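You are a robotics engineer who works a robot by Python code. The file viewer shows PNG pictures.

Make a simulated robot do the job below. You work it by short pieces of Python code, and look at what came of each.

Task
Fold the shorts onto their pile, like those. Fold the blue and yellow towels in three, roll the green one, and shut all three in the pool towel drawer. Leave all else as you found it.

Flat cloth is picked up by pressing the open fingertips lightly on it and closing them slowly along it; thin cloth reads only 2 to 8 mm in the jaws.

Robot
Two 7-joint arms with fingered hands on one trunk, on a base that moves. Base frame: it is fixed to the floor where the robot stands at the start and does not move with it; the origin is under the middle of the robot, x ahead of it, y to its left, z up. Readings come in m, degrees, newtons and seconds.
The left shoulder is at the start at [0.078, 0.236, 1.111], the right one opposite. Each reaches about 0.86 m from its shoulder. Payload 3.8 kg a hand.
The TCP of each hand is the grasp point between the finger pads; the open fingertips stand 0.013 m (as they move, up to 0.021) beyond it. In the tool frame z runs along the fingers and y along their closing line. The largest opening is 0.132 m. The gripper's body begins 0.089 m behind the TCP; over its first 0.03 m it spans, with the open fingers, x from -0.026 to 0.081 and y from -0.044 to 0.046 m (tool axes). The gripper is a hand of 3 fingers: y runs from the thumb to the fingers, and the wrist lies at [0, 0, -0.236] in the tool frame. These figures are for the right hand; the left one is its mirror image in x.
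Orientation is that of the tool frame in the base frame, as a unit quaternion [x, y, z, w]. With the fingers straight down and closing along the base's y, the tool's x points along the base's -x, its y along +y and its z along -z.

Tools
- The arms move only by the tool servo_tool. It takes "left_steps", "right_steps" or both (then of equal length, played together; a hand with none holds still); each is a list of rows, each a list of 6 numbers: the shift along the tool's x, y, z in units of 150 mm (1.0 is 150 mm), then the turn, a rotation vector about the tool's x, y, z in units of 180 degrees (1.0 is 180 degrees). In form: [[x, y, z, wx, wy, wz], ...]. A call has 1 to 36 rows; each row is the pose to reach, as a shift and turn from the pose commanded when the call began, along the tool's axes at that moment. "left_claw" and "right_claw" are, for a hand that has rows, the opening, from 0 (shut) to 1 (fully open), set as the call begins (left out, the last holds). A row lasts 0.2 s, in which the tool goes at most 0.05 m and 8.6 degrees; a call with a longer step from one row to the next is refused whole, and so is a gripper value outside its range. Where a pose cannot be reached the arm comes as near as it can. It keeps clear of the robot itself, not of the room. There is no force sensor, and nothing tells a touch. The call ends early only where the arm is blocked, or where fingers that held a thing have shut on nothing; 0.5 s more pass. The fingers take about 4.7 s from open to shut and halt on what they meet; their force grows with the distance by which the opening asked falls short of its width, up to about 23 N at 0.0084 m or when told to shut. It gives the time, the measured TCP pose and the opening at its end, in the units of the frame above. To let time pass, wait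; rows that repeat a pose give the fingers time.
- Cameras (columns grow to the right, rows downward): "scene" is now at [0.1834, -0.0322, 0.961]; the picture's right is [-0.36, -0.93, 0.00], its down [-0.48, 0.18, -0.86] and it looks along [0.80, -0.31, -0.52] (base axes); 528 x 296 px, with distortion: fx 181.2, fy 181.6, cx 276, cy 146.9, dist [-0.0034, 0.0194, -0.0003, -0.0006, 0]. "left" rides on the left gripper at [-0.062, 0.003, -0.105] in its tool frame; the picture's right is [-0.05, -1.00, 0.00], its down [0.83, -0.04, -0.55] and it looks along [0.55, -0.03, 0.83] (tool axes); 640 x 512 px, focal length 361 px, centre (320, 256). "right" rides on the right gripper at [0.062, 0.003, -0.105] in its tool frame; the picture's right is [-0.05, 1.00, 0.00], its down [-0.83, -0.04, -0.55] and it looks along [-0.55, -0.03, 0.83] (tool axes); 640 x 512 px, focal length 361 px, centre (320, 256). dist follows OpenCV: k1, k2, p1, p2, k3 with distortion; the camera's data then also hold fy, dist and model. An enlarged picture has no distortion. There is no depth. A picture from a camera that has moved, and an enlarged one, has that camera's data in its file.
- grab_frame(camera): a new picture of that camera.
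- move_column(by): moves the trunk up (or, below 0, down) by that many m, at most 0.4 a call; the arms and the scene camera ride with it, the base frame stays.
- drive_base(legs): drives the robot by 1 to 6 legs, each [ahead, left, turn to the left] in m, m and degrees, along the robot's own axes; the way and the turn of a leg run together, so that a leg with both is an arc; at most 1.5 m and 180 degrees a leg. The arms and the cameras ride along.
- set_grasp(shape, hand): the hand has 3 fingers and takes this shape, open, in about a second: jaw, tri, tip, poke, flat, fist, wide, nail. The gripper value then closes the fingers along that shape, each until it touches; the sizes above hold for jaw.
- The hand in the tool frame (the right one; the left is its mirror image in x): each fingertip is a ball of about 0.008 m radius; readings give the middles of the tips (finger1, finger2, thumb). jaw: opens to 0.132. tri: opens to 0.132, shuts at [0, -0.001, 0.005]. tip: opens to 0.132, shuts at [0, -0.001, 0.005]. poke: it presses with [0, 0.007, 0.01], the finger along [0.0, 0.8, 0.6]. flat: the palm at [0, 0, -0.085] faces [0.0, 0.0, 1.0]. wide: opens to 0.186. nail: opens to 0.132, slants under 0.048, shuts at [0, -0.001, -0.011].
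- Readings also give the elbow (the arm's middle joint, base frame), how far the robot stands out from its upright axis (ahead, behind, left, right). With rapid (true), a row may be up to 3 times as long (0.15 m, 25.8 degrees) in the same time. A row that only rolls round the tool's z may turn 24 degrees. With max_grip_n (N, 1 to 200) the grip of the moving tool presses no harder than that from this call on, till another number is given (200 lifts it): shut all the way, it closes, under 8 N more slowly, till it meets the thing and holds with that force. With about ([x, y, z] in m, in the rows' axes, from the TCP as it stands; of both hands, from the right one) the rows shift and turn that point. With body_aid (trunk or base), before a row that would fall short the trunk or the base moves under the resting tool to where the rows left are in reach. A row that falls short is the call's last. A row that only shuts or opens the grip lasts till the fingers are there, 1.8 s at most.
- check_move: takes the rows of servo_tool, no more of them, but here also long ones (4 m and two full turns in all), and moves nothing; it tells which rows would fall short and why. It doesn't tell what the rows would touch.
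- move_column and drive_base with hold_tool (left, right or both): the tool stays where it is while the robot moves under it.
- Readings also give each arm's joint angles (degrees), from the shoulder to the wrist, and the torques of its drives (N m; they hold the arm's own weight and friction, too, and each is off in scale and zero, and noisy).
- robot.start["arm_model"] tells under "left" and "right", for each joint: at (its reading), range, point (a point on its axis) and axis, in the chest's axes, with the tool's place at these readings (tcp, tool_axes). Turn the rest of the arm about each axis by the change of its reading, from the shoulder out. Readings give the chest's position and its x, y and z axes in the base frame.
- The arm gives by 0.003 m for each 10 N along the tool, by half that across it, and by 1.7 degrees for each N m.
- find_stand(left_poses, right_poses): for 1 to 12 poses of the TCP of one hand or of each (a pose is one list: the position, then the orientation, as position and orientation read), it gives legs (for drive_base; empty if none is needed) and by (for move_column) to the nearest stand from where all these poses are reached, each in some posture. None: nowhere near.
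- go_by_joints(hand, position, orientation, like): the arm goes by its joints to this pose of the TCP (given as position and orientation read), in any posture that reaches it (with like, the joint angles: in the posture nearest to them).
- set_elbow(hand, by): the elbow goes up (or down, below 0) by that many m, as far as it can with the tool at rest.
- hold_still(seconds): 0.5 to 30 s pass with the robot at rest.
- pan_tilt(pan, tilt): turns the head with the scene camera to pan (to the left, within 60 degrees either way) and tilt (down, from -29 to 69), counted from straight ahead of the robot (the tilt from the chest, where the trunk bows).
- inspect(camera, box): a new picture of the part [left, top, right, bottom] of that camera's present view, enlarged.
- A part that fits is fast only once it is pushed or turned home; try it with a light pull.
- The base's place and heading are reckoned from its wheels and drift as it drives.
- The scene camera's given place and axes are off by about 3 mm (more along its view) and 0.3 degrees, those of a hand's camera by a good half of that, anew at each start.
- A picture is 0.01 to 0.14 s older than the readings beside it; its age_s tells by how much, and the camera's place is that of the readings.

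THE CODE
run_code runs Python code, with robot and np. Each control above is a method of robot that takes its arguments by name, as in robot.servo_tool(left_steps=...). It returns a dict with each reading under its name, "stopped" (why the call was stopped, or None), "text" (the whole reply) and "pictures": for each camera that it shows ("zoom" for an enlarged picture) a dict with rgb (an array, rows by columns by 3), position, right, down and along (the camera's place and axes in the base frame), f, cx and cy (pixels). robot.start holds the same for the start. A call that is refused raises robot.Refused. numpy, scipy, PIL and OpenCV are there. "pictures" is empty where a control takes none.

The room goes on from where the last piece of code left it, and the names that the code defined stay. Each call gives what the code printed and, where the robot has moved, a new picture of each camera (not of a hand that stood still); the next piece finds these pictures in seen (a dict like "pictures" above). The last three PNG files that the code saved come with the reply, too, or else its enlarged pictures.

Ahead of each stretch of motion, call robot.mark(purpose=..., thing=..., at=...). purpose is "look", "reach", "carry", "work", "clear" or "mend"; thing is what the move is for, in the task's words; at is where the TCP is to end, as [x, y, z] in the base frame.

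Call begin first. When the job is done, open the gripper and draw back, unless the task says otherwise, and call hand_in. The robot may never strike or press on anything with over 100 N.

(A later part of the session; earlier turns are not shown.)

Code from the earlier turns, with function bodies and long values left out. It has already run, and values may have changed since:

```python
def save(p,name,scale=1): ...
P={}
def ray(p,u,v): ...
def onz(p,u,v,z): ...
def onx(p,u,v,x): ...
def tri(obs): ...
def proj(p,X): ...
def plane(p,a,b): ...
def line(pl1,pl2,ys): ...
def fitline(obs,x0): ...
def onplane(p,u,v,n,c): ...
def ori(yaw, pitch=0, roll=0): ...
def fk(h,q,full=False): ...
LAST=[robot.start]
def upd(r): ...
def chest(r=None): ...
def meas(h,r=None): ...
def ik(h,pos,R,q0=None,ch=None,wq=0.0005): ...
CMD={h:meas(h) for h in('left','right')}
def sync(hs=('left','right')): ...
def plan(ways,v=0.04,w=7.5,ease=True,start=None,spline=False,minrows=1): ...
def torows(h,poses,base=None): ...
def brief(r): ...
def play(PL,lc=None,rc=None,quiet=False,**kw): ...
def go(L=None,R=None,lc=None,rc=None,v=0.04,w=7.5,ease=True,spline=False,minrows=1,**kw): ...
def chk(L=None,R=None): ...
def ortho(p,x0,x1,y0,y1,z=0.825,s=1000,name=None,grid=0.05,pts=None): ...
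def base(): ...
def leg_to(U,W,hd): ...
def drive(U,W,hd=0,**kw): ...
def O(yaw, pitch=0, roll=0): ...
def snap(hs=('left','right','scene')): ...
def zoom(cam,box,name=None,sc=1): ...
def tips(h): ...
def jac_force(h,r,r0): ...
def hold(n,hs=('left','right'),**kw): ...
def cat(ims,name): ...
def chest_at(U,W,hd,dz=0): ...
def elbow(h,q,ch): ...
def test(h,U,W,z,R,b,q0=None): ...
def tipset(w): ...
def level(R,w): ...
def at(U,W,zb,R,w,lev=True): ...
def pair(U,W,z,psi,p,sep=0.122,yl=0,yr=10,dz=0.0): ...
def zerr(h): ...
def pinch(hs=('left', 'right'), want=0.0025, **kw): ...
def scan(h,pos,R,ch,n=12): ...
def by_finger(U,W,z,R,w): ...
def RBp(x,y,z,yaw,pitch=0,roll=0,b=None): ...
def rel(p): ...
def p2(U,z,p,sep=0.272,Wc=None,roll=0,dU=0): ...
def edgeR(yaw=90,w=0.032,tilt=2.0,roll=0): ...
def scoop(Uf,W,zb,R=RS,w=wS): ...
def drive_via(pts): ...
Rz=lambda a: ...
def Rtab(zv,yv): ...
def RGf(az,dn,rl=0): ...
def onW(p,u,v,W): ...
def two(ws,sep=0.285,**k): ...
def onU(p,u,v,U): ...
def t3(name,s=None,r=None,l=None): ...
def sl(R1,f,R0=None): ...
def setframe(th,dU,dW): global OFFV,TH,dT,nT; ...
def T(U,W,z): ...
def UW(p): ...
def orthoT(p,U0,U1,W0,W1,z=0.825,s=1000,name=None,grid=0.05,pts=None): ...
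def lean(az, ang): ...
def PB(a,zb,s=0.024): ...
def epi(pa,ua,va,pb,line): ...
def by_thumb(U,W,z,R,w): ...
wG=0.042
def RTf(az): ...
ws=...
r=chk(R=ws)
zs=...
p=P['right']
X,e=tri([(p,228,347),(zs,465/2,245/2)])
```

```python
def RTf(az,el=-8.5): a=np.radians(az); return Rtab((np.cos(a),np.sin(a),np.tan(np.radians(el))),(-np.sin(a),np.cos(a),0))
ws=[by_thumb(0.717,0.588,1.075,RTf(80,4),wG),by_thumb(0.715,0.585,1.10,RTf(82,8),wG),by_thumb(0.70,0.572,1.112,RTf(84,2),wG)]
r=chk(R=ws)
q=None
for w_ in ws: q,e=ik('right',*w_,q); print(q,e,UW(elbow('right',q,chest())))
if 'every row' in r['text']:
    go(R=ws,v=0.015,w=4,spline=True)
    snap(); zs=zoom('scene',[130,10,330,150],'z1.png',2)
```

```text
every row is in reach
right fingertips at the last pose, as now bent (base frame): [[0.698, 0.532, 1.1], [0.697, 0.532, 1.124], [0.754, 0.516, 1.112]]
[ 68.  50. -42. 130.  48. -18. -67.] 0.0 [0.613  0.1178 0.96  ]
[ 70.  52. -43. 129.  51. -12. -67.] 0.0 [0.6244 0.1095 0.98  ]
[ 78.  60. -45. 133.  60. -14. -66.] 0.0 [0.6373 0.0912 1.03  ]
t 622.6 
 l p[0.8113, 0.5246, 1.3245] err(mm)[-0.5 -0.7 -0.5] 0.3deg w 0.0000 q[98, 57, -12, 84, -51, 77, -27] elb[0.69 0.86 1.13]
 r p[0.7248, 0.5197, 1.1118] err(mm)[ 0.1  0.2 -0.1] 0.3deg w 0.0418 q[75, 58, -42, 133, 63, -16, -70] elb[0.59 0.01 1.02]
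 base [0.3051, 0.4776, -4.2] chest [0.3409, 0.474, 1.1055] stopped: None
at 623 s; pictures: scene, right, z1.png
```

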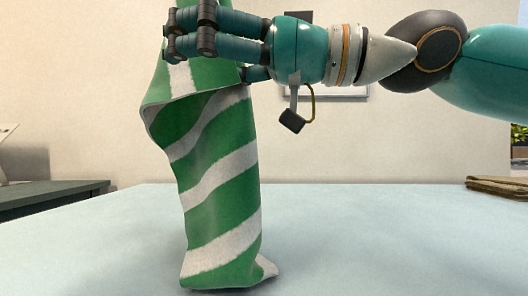

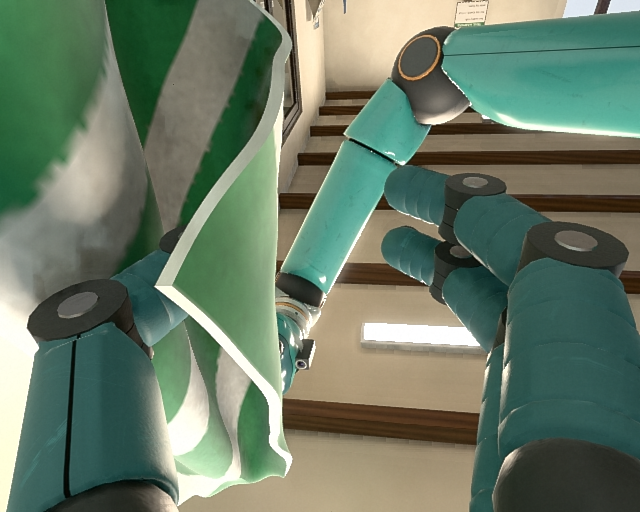

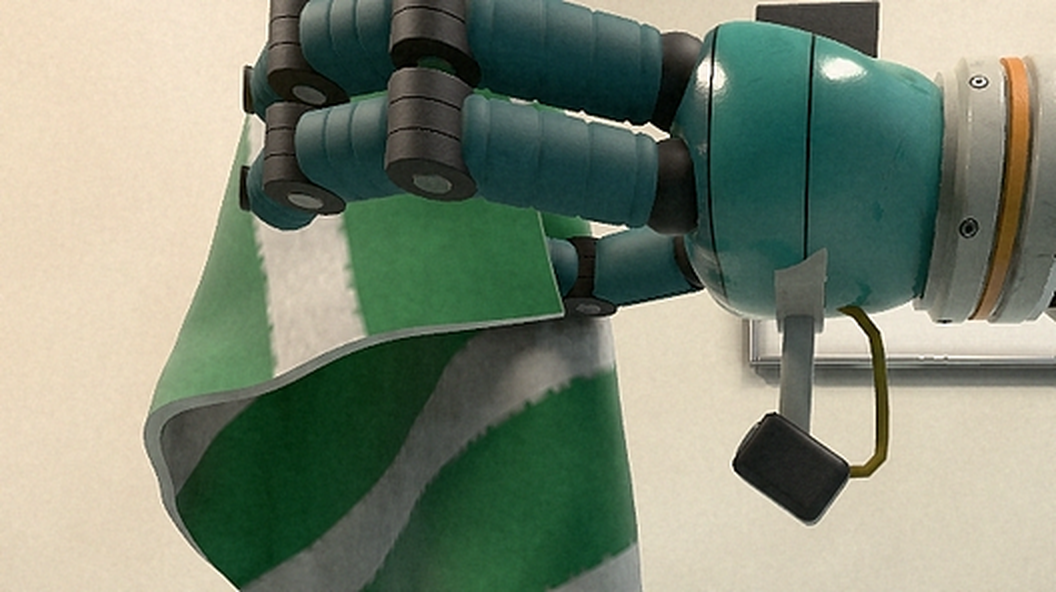

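```python
X,e=tri([(P['right'],160,287),(zs,563/2,315/2)]); print('B',UW(X),e)
g=by_thumb(0.699,0.551,1.113,RTf(86,-6),wG)
r=chk(R=g)
go(R=g,v=0.012,w=4,quiet=True)
snap(('right',)); save(P['right'],'r0.png'); zs=zoom('scene',[130,10,330,150],'z1.png',2)
```

```text
B [0.7006 0.5266 1.0961] [0.001754960752238725, 0.001754960752238775]
every row is in reach
right fingertips at the last pose, as now bent (base frame): [[0.693, 0.508, 1.101], [0.693, 0.511, 1.125], [0.75, 0.495, 1.113]]
at 627 s; pictures: scene, right, r0.png, z1.png
```

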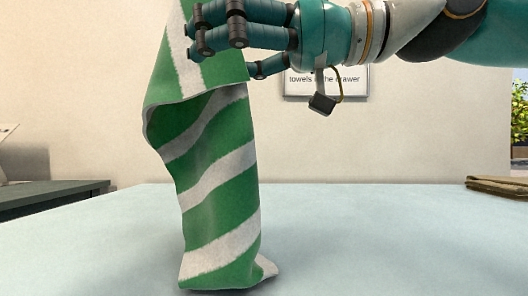

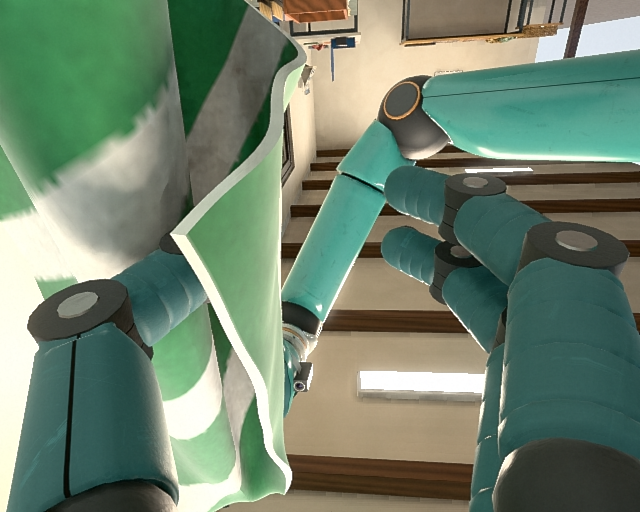

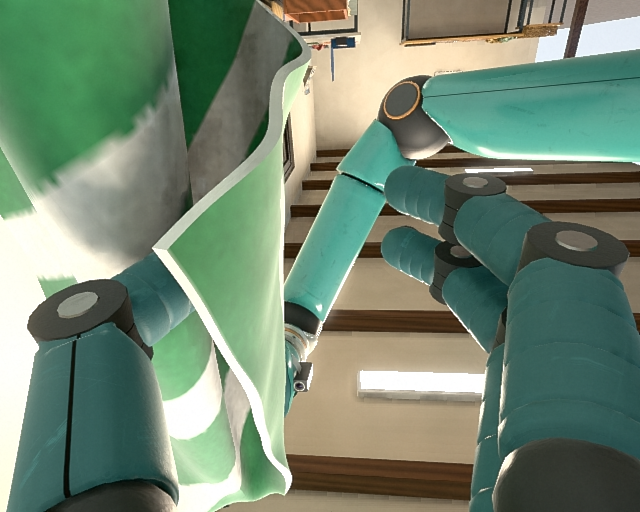

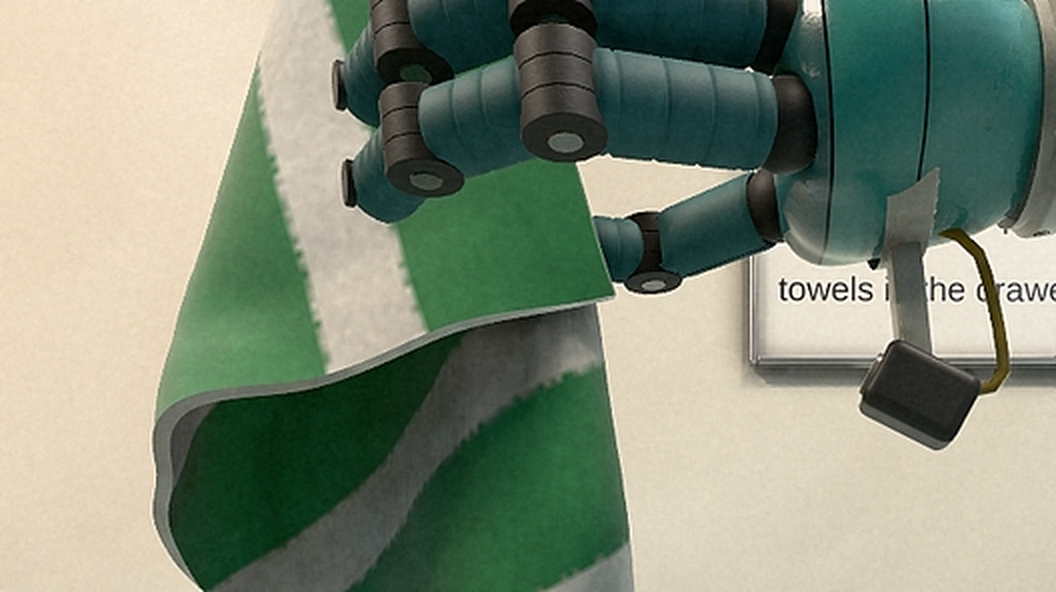

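```python
X,e=tri([(P['right'],155,247),(zs,612/2,296/2)]); print('B',UW(X),e)
g=by_thumb(0.704,0.535,1.116,RTf(86,-8),wG)
go(R=g,v=0.008,w=4,quiet=True)
snap(('right',)); save(P['right'],'r0.png')
r=hold(1,hs=('right',),rc=0)
if r['right_grip_width']>0.012: hold(1,hs=('right',),rc=0)
snap(); zoom('right',[200,100,440,340],'z2.png')
```

```text
B [0.7056 0.5129 1.1012] [0.0007268735672669896, 0.0007268735672672692]
t 632.0 
 l p[0.8112, 0.5245, 1.3246] err(mm)[-0.6 -0.8 -0.4] 0.2deg w 0.0000 q[98, 58, -12, 84, -51, 77, -27] elb[0.69 0.86 1.12]
 r p[0.7228, 0.4818, 1.117] err(mm)[-0.1  0.5  0.4] 0.4deg w 0.0000 q[85, 72, -46, 132, 102, -18, -97] elb[ 0.57 -0.02  1.1 ]
 base [0.3051, 0.4776, -4.2] chest [0.3411, 0.474, 1.1051] stopped: None
at 632 s; pictures: scene, right, r0.png, z2.png
```

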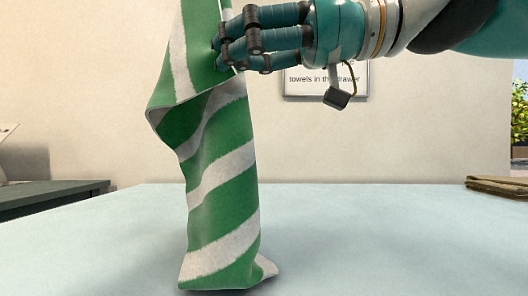

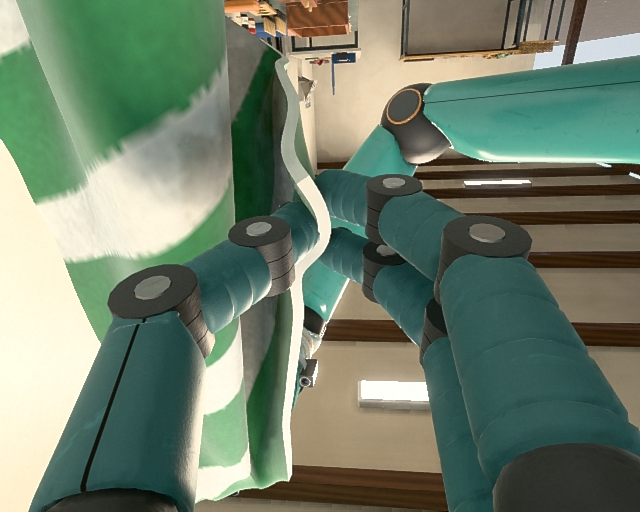

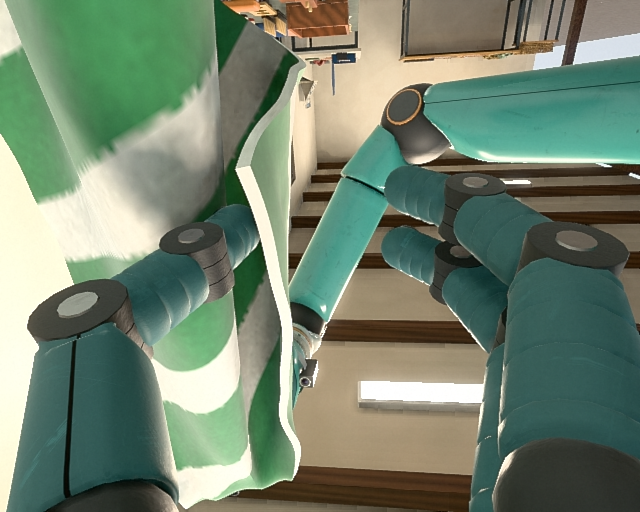

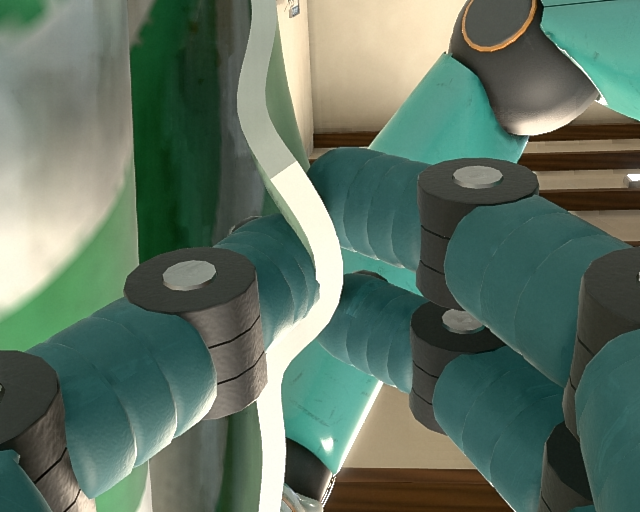

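```python
WB=0.50; spG=0.278
Lp,Rp=p2(0.70,1.39,58,spG)
Lm=(T(0.735,0.615,1.38),sl(Lp[1],0.5,CMD['left'][1])); Rm=(T(0.68,0.44,1.28),sl(Rp[1],0.5,CMD['right'][1]))
r=chk([Lm,Lp],[Rm,Rp])
PLn=plan({'left':[Lm,Lp],'right':[Rm,Rp]},spline=True); print(max(np.linalg.norm(a[0]-b[0]) for a,b in zip(PLn['left'],PLn['right'])))
if 'every row' in r['text']:
    robot.mark(purpose="work",thing="spread the green towel",at=[float(x) for x in Lp[0]])
    go([Lm,Lp],[Rm,Rp],v=0.03,w=6,spline=True)
    drive(0.215,0.50,0)
    upd(robot.pan_tilt(pan=0,tilt=20))
    snap(); save(P['scene'],'s.png',2)
    print(UW(CMD['left'][0]),UW(CMD['right'][0]))
```

```text
every row is in reach
left fingertips at the last pose, as now bent (base frame): [[0.769, 0.593, 1.386], [0.765, 0.569, 1.384], [0.774, 0.58, 1.397]]
right fingertips at the last pose, as now bent (base frame): [[0.723, 0.295, 1.383], [0.727, 0.319, 1.382], [0.731, 0.306, 1.394]]
0.2779999999999999
t 638.6 
 l p[0.7642, 0.5784, 1.3898] err(mm)[-0.6 -3.6 -0.2] 0.4deg w 0.0000 q[152, 67, -52, 103, -95, 108, 63] elb[0.6  0.85 1.34]
 r p[0.7221, 0.3103, 1.3906] err(mm)[-0.7  3.1  0.6] 0.4deg w 0.0000 q[159, 65, -59, 104, 87, -114, -107] elb[0.53 0.09 1.36]
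 base [0.3051, 0.4776, -4.2] chest [0.3412, 0.474, 1.1051] stopped: None
leg [-0.045  0.036 -4.5  ] took 1.6 now UW [0.2186 0.5038] hd 0.5 None chest [0.3011, 0.5113, 1.1049]
[0.6658 0.635  1.3898] [0.6444 0.3643 1.3904]
at 642 s; pictures: scene, right, left, s.png
```

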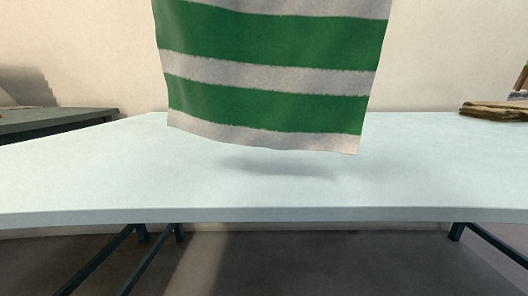

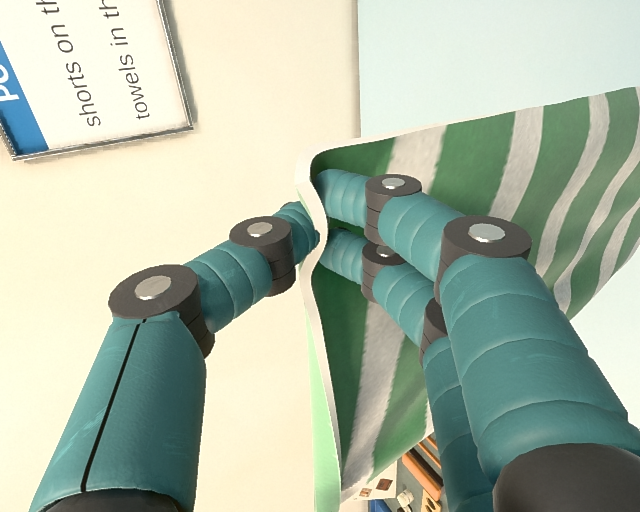

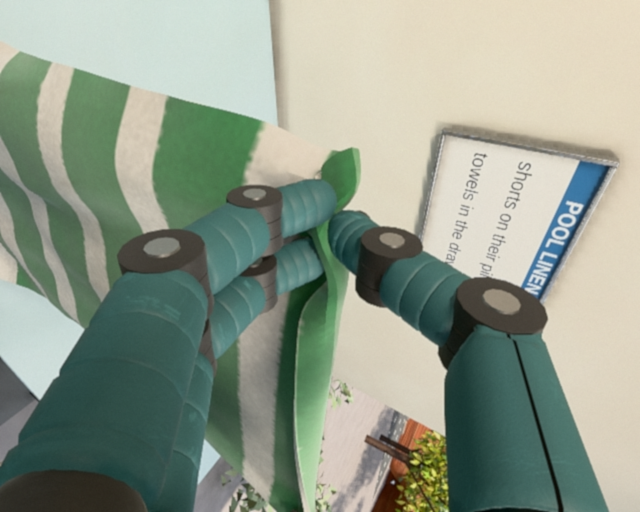

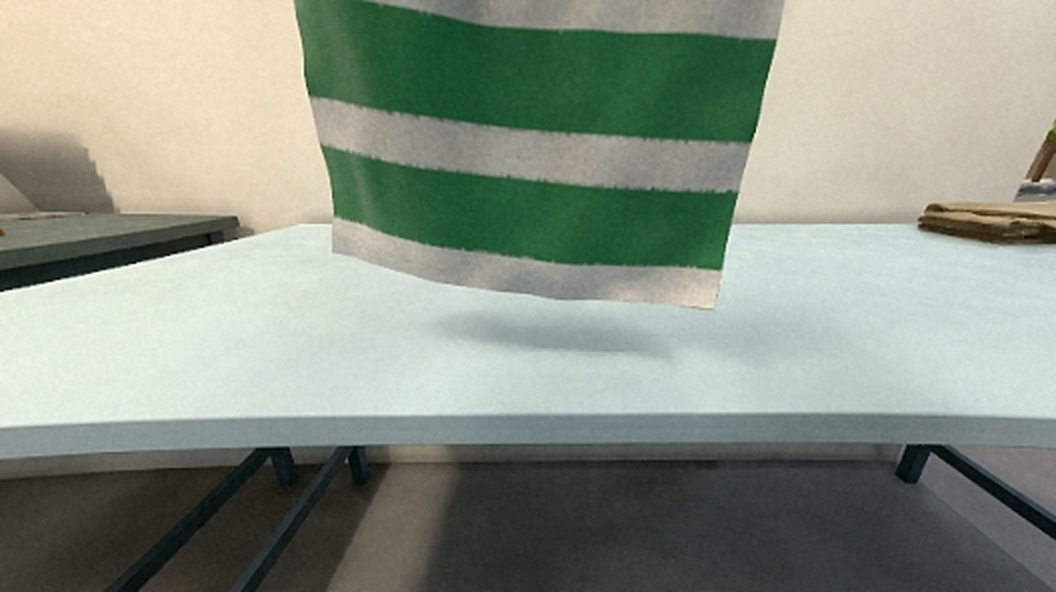

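```python
p=P['scene']
print('edge',[UW(onz(p,u,v,0.82)).round(3) for u,v in [(30,212.5),(150,208.5),(264,207.5),(400,207),(500,208)]])
print('back',[UW(onz(p,u,v,0.82)).round(3) for u,v in [(150,112.5),(400,112)]])
for U in (0.65,0.67,0.70): print(onU(p,357,154,U).round(3),onU(p,270,149,U).round(3),onU(p,166,126,U).round(3))
brief(LAST[0]); print(np.linalg.norm(CMD['left'][0]-CMD['right'][0]))
spG=0.267
ws=[(0.60,1.36,52),(0.582,1.31,48),(0.585,1.25,45),(0.67,1.205,42),(0.765,1.155,42),(0.84,1.125,45),(0.885,1.125,52)]
Ls,Rs=two(ws,spG); r=chk(Ls,Rs)
```

```text
edge [array([0.607, 0.808, 0.82 ]), array([0.61 , 0.667, 0.82 ]), array([0.612, 0.517, 0.82 ]), array([0.614, 0.335, 0.82 ]), array([0.616, 0.209, 0.82 ])]
back [array([1.378, 1.171, 0.82 ]), array([ 1.401, -0.167,  0.82 ])]
[0.65  0.386 0.881] [0.65  0.509 0.889] [0.65  0.649 0.922]
[0.67  0.377 0.873] [0.67  0.51  0.881] [0.67  0.661 0.917]
[0.7   0.362 0.861] [0.7   0.511 0.87 ] [0.7  0.68 0.91]
t 641.5 
 l p[0.7289, 0.5822, 1.3899] err(mm)[-1.5 -1.   0.1] 0.2deg w 0.0000 q[152, 66, -52, 103, -95, 109, 64] elb[0.59 0.86 1.34]
 r p[0.6672, 0.3212, 1.3913] err(mm)[-1.1  2.3  0.9] 0.3deg w 0.0000 q[159, 64, -59, 104, 87, -114, -108] elb[0.46 0.11 1.36]
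 base [0.2683, 0.5213, -8.2] chest [0.3004, 0.5119, 1.1053] stopped: None
0.2714981767894584
every row is in reach
left fingertips at the last pose, as now bent (base frame): [[0.95, 0.561, 1.12], [0.946, 0.537, 1.119], [0.956, 0.548, 1.131]]
right fingertips at the last pose, as now bent (base frame): [[0.905, 0.273, 1.119], [0.91, 0.296, 1.117], [0.914, 0.283, 1.128]]
at 645 s; pictures: scene
```

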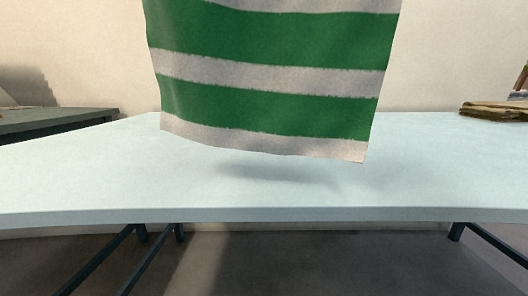

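```python
robot.mark(purpose="work",thing="lay the green towel flat",at=[float(x) for x in Ls[-1][0]])
ws=[(0.60,1.37,53),(0.572,1.345,50)]
Ls,Rs=two(ws,spG); r=chk(Ls,Rs)
go(Ls,Rs,v=0.018,spline=True)
snap(); save(P['scene'],'s.png',2)
```

```text
every row is in reach
left fingertips at the last pose, as now bent (base frame): [[0.64, 0.608, 1.339], [0.636, 0.584, 1.339], [0.647, 0.595, 1.351]]
right fingertips at the last pose, as now bent (base frame): [[0.595, 0.321, 1.338], [0.6, 0.344, 1.337], [0.605, 0.331, 1.347]]
t 647.3 
 l p[0.6368, 0.596, 1.3452] err(mm)[-0.7  0.1  0.2] 0.5deg w 0.0000 q[162, 68, -56, 113, -76, 115, 82] elb[0.55 0.87 1.36]
 r p[0.5967, 0.3332, 1.3459] err(mm)[-0.4  1.2  0.9] 0.4deg w 0.0000 q[162, 68, -57, 113, 104, -115, -98] elb[0.44 0.1  1.36]
 base [0.2683, 0.5213, -8.2] chest [0.3005, 0.512, 1.1051] stopped: None
at 648 s; pictures: scene, right, left, s.png
```

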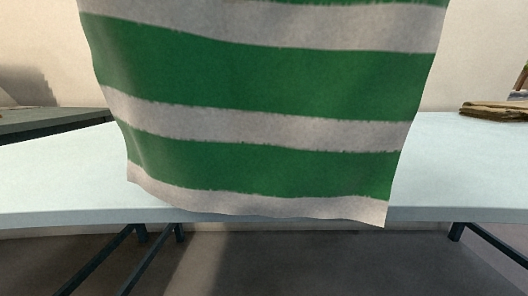

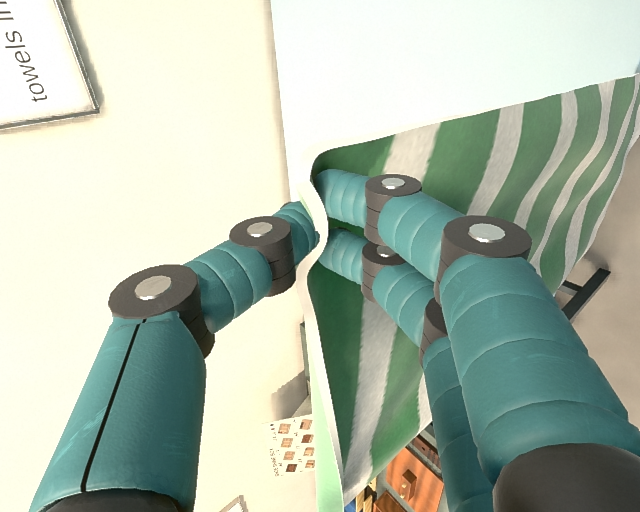

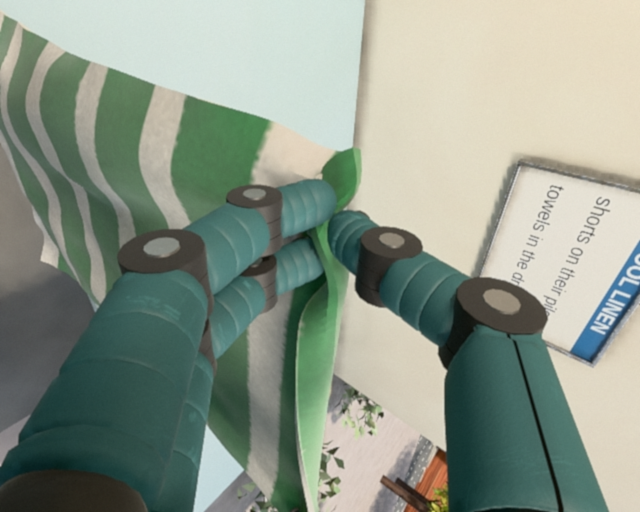

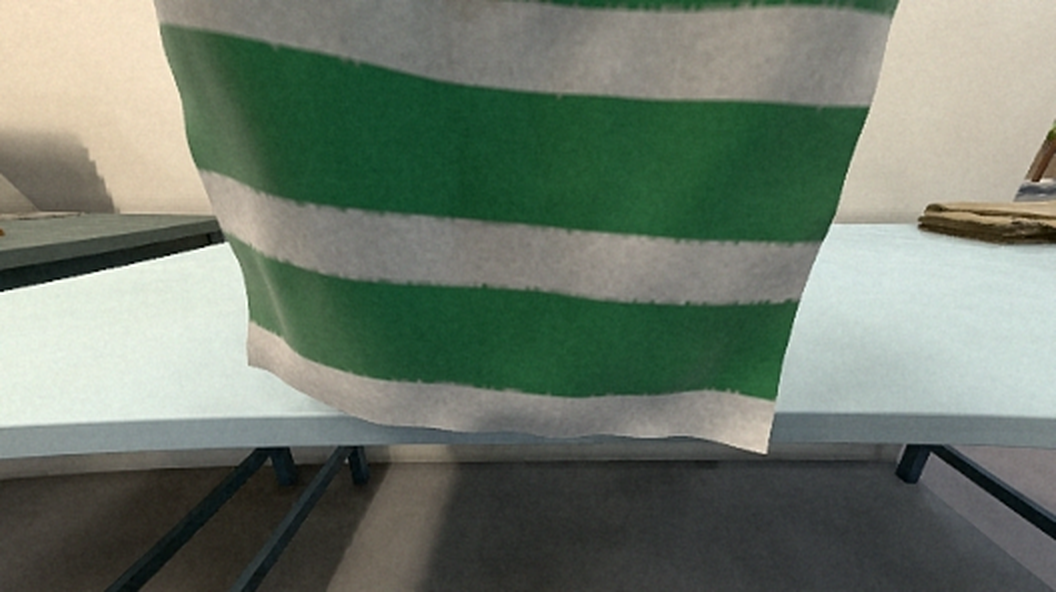

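```python
X,e=tri([(P['scene'],124,182),(P['left'],8,14)]); print(UW(X),e)
ws=[(0.562,1.29,46),(0.565,1.21,40)]
Ls,Rs=two(ws,spG); r=chk(Ls,Rs)
if 'every row' in r['text']:
    go(Ls,Rs,v=0.022,spline=True)
    upd(robot.pan_tilt(pan=0,tilt=35))
    snap(); save(P['scene'],'s.png',2)
```

```text
[0.6233 0.6878 0.8588] [0.011025083801018905, 0.011025083801019102]
every row is in reach
left fingertips at the last pose, as now bent (base frame): [[0.633, 0.609, 1.204], [0.628, 0.586, 1.204], [0.641, 0.596, 1.214]]
right fingertips at the last pose, as now bent (base frame): [[0.587, 0.322, 1.203], [0.592, 0.345, 1.202], [0.598, 0.332, 1.211]]
t 651.0 
 l p[0.6297, 0.5975, 1.2113] err(mm)[-0.9  0.5  1.3] 0.4deg w 0.0000 q[151, 73, -58, 132, -69, 105, 95] elb[0.58 0.89 1.32]
 r p[0.5898, 0.3344, 1.2106] err(mm)[-0.4  1.3  0.6] 0.6deg w 0.0000 q[151, 73, -57, 132, 111, -106, -84] elb[0.46 0.07 1.32]
 base [0.2683, 0.5213, -8.2] chest [0.3005, 0.5119, 1.1049] stopped: None
at 652 s; pictures: scene, right, left, s.png
```

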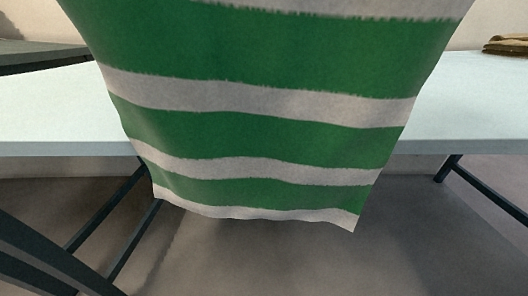

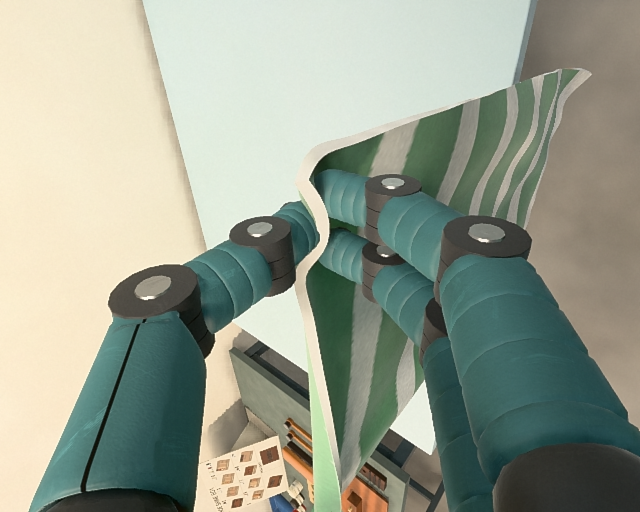

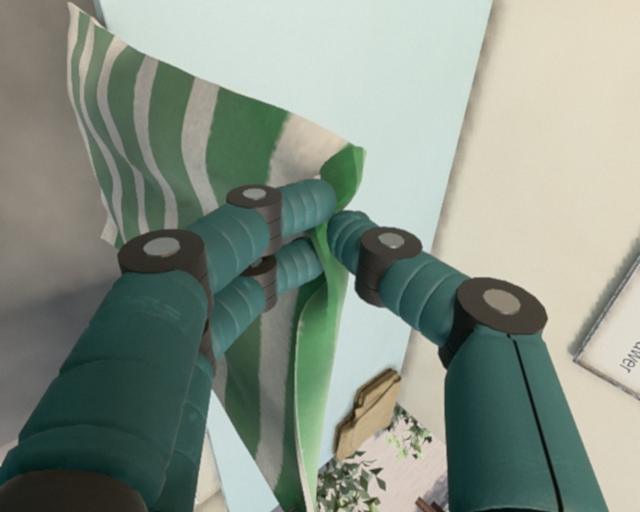

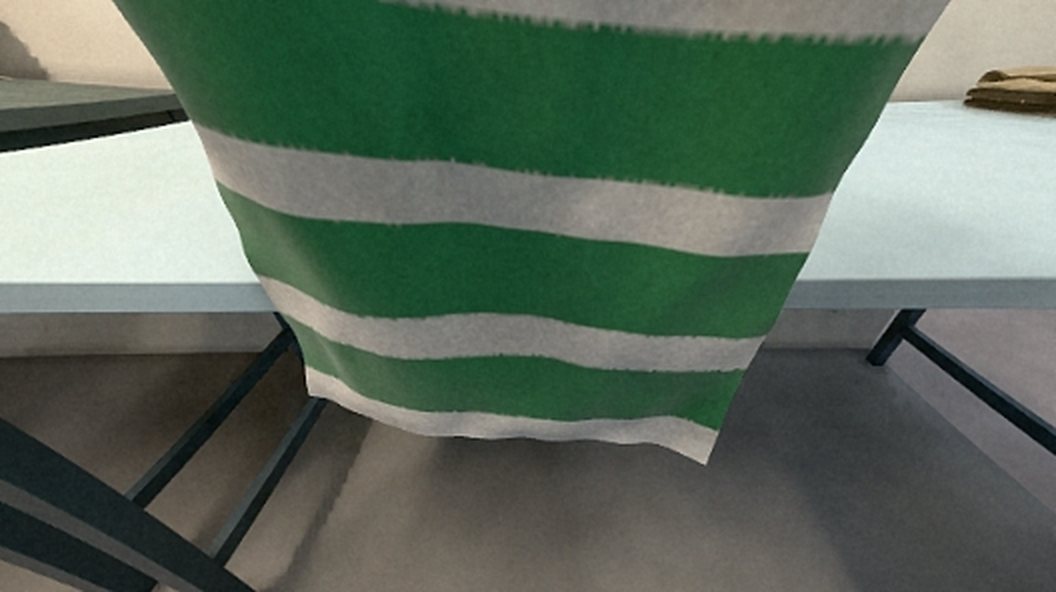

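```python
ws=[(0.655,1.15,42)]
Ls,Rs=two(ws,spG,dU=-0.004); r=chk(Ls,Rs)
go(Ls,Rs,v=0.025,quiet=True)
drive(0.435,0.503,0)
upd(robot.pan_tilt(pan=0,tilt=38))
print(UW(CMD['left'][0]),UW(CMD['right'][0]))
snap(); save(P['scene'],'s.png',2)
orthoT(P['scene'],0.58,0.95,0.25,0.78,z=0.824,s=1600,name='o.png')
```

```text
every row is in reach
left fingertips at the last pose, as now bent (base frame): [[0.718, 0.596, 1.144], [0.713, 0.573, 1.143], [0.725, 0.583, 1.154]]
right fingertips at the last pose, as now bent (base frame): [[0.681, 0.307, 1.144], [0.685, 0.331, 1.142], [0.691, 0.318, 1.151]]
leg [ 0.217 -0.002 -0.5  ] took 2.3 now UW [0.4363 0.4973] hd -0.3 None chest [0.5131, 0.4759, 1.1049]
[0.867  0.6269 1.1508] [0.8732 0.3612 1.1513]
at 657 s; pictures: scene, right, left, s.png, o.png
```

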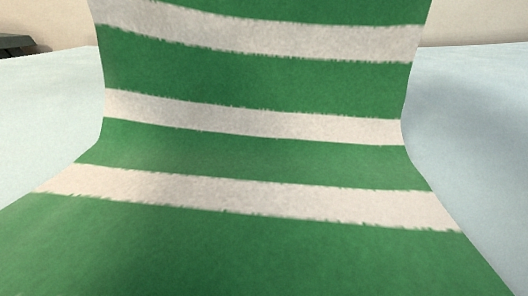

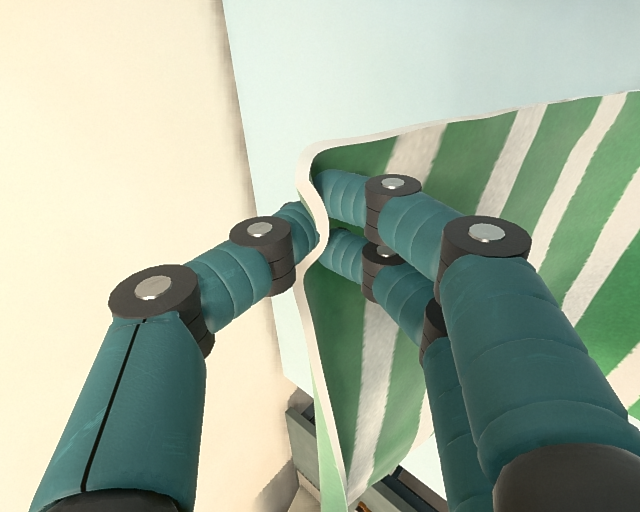

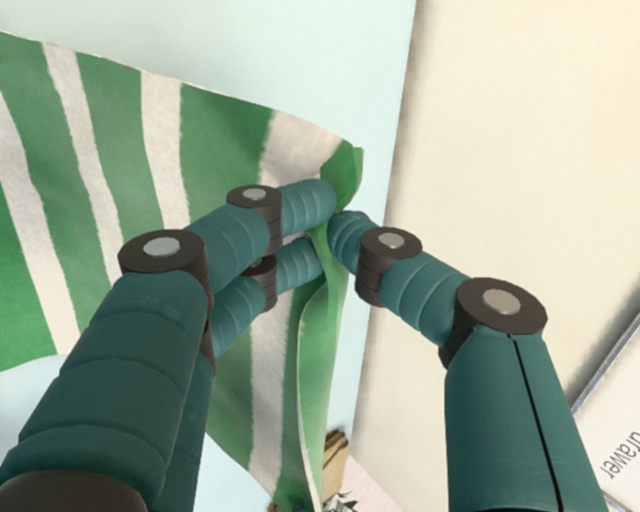

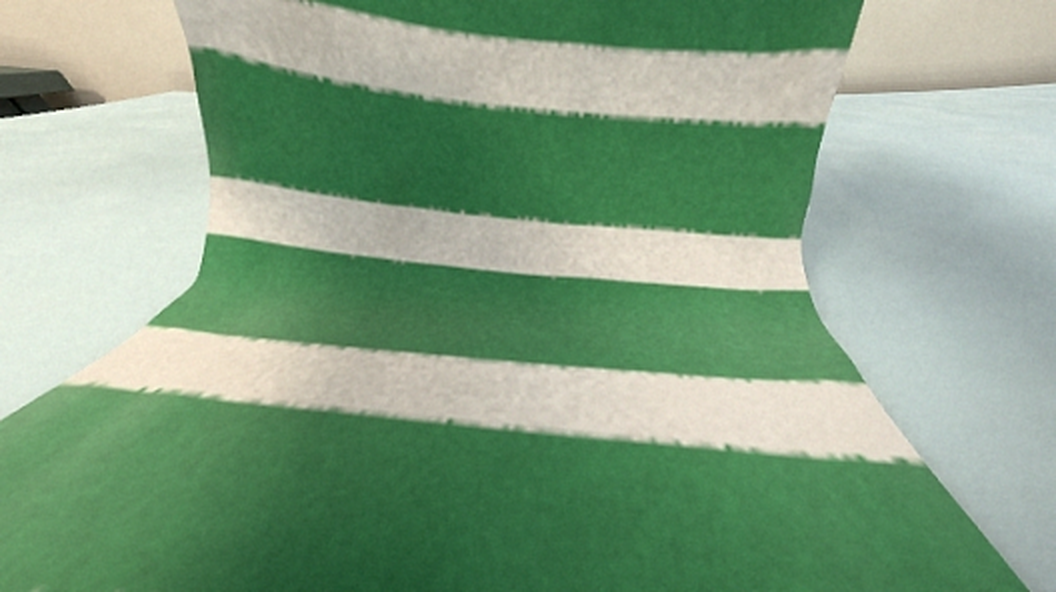

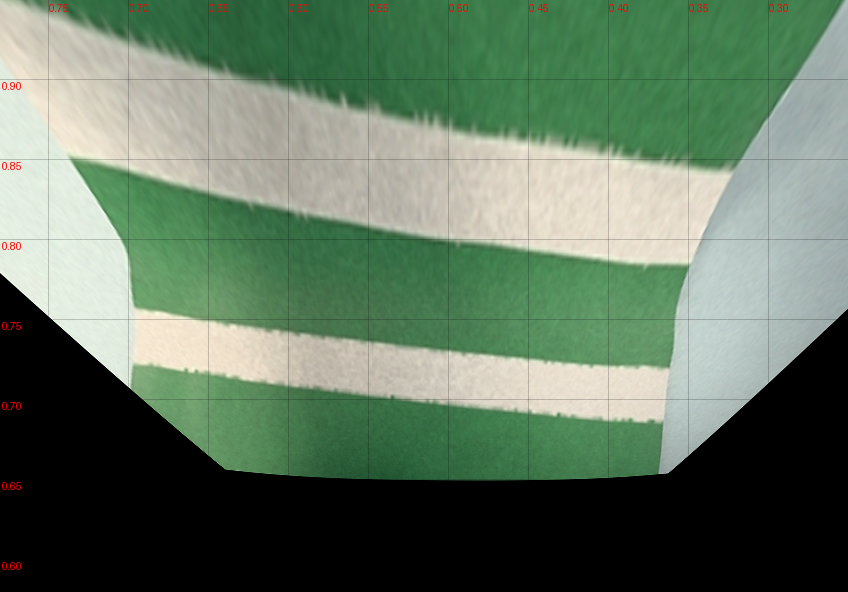

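```python
Wc=0.492
Lw=[(0.985,1.04,45,0.133),(1.07,0.93,45,0.132),(1.106,0.872,45,0.131),(1.114,0.851,45,0.131)]
Rw=[(0.975,1.04,45,0.133),(1.05,0.94,45,0.132),(1.078,0.878,45,0.131),(1.076,0.853,45,0.131)]
Ls=[(T(U,Wc+d,z),Rz(-5)*O(90,pp)) for U,z,pp,d in Lw]; Rs=[(T(U,Wc-d,z),Rz(-5)*O(90,pp)) for U,z,pp,d in Rw]
r=chk(Ls,Rs)
if 'every row' in r['text']:
    robot.mark(purpose="work",thing="start the roll of the green towel",at=[float(x) for x in Ls[-1][0]])
    go(Ls,Rs,v=0.025,spline=True)
    upd(robot.pan_tilt(pan=0,tilt=28))
    snap(); save(P['scene'],'s.png',2); zoom('scene',[185,70,365,150],'z1.png',2)
```

```text
every row is in reach
left fingertips at the last pose, as now bent (base frame): [[1.176, 0.515, 0.845], [1.169, 0.492, 0.844], [1.182, 0.501, 0.855]]
right fingertips at the last pose, as now bent (base frame): [[1.093, 0.239, 0.847], [1.099, 0.262, 0.844], [1.103, 0.248, 0.854]]
t 661.3 
 l p[1.1718, 0.5025, 0.8517] err(mm)[ 0.1 -1.1  0.7] 0.2deg w 0.0000 q[100, 56, -84, 98, -139, 59, 79] elb[0.9  0.81 1.1 ]
 r p[1.0952, 0.2513, 0.8536] err(mm)[0.7 1.  0.6] 0.3deg w 0.0000 q[103, 55, -87, 105, 39, -70, -86] elb[0.78 0.04 1.11]
 base [0.4829, 0.4818, -9.0] chest [0.5138, 0.476, 1.1049] stopped: None
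at 662 s; pictures: scene, right, left, s.png, z1.png
```

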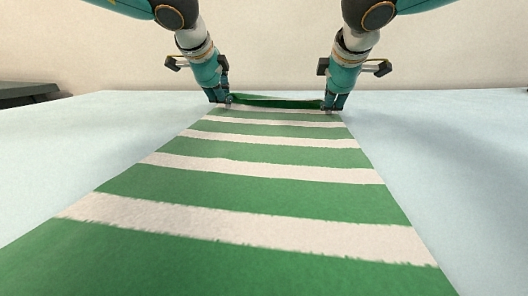

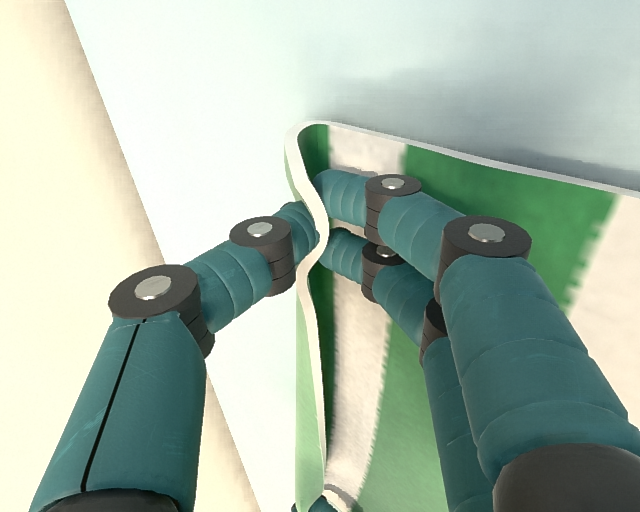

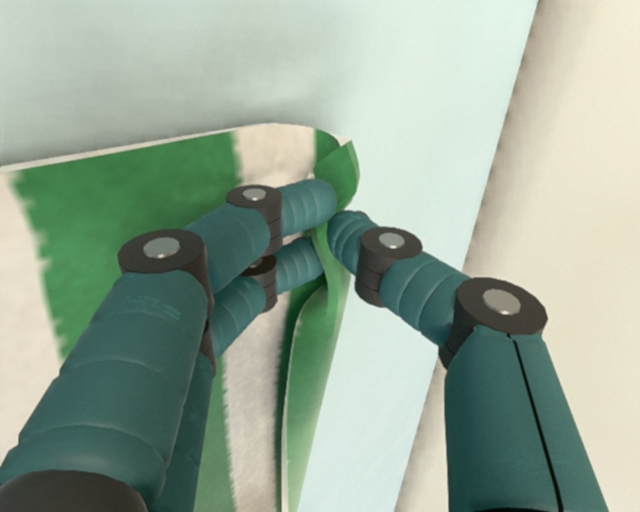

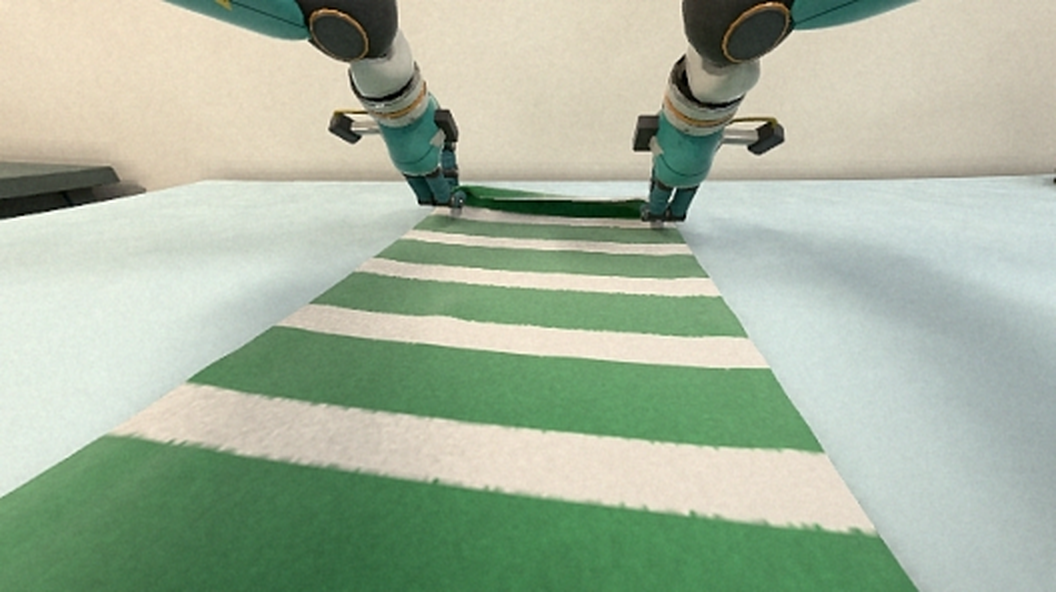

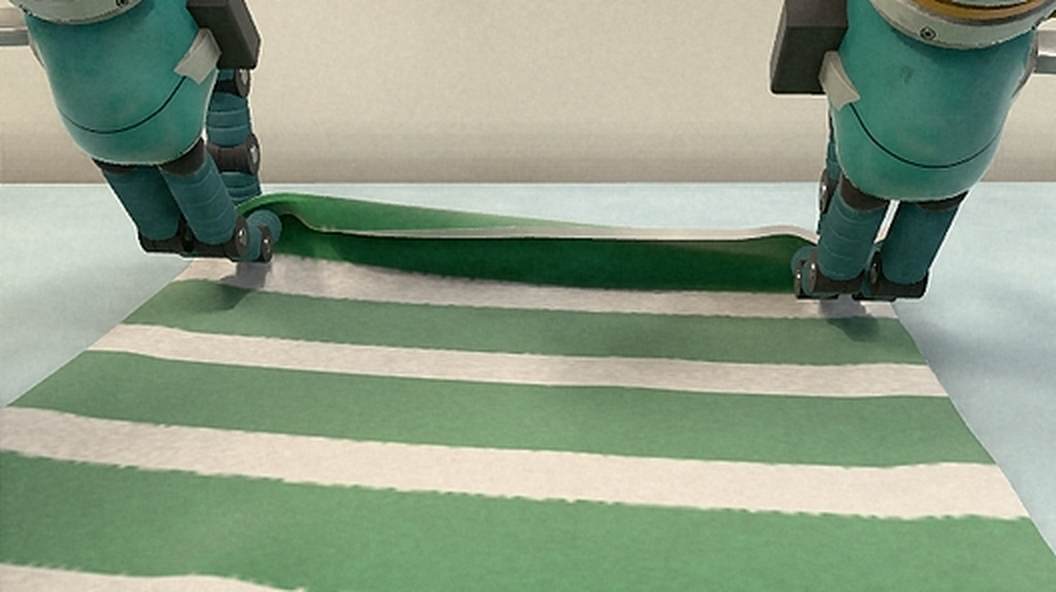

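```python
w0=0.024; PSI=-5.5
def RP(pp,psi=None): return Rz(PSI if psi is None else psi)*O(90,pp)
Lw=[(1.128,0.860,36),(1.117,0.854,16),(1.094,0.845,4),(1.080,0.842,0)]
Rw=[(1.091,0.862,36),(1.085,0.856,16),(1.064,0.847,4),(1.050,0.844,0)]
Ls=[by_thumb(U,Wc+0.131,z,RP(pp),w0) for U,z,pp in Lw]; Rs=[by_thumb(U,Wc-0.131,z,RP(pp),w0) for U,z,pp in Rw]
hl=(T(1.075,Wc+0.085,0.895),RP(0)); hr=(T(1.058,Wc-0.085,0.895),RP(0))
L2=[(Ls[-1][0]+[0,0,0.03],RP(0)),hl]; R2=[(Rs[-1][0]+[0,0,0.03],RP(0)),hr]
r=chk(Ls+L2,Rs+R2)
if 'every row' in r['text']:
    go(Ls[:1],Rs[:1],lc=w0/0.132,rc=w0/0.132,minrows=4,ease=False,quiet=True)
    go(Ls[1:],Rs[1:],v=0.012,w=6,spline=True,quiet=True)
    robot.mark(purpose="reach",thing="rolled edge of the green towel",at=[float(x) for x in hl[0]])
    go(L2,R2,lc=0.3,rc=0.3,v=0.03,spline=True)
    snap(); zoom('scene',[185,70,365,150],'z1.png',2)
    a=orthoT(P['left'],0.98,1.18,0.44,0.70,z=0.830,s=2400,grid=0.02,pts=list(tips('left')))
    b=orthoT(P['right'],0.98,1.18,0.28,0.54,z=0.832,s=2400,grid=0.02,pts=list(tips('right')))
    cat([a,b],'o.png')
```

```text
every row is in reach
left fingertips at the last pose, as now bent (base frame): [[1.127, 0.476, 0.89], [1.12, 0.453, 0.89], [1.136, 0.461, 0.891]]
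right fingertips at the last pose, as now bent (base frame): [[1.077, 0.288, 0.89], [1.082, 0.311, 0.888], [1.091, 0.297, 0.89]]
t 667.1 
 l p[1.1267, 0.4636, 0.8951] err(mm)[ 0.6 -0.4  0.1] 0.3deg w 0.0394 q[114, 35, -80, 53, -84, 89, 37] elb[0.92 0.68 1.14]
 r p[1.0845, 0.2987, 0.8944] err(mm)[ 0.9  0.2 -0.6] 0.1deg w 0.0403 q[113, 38, -79, 60, 96, -88, -128] elb[0.83 0.14 1.14]
 base [0.4829, 0.4818, -9.0] chest [0.5139, 0.4761, 1.1048] stopped: None
at 667 s; pictures: scene, right, left, z1.png, o.png
```

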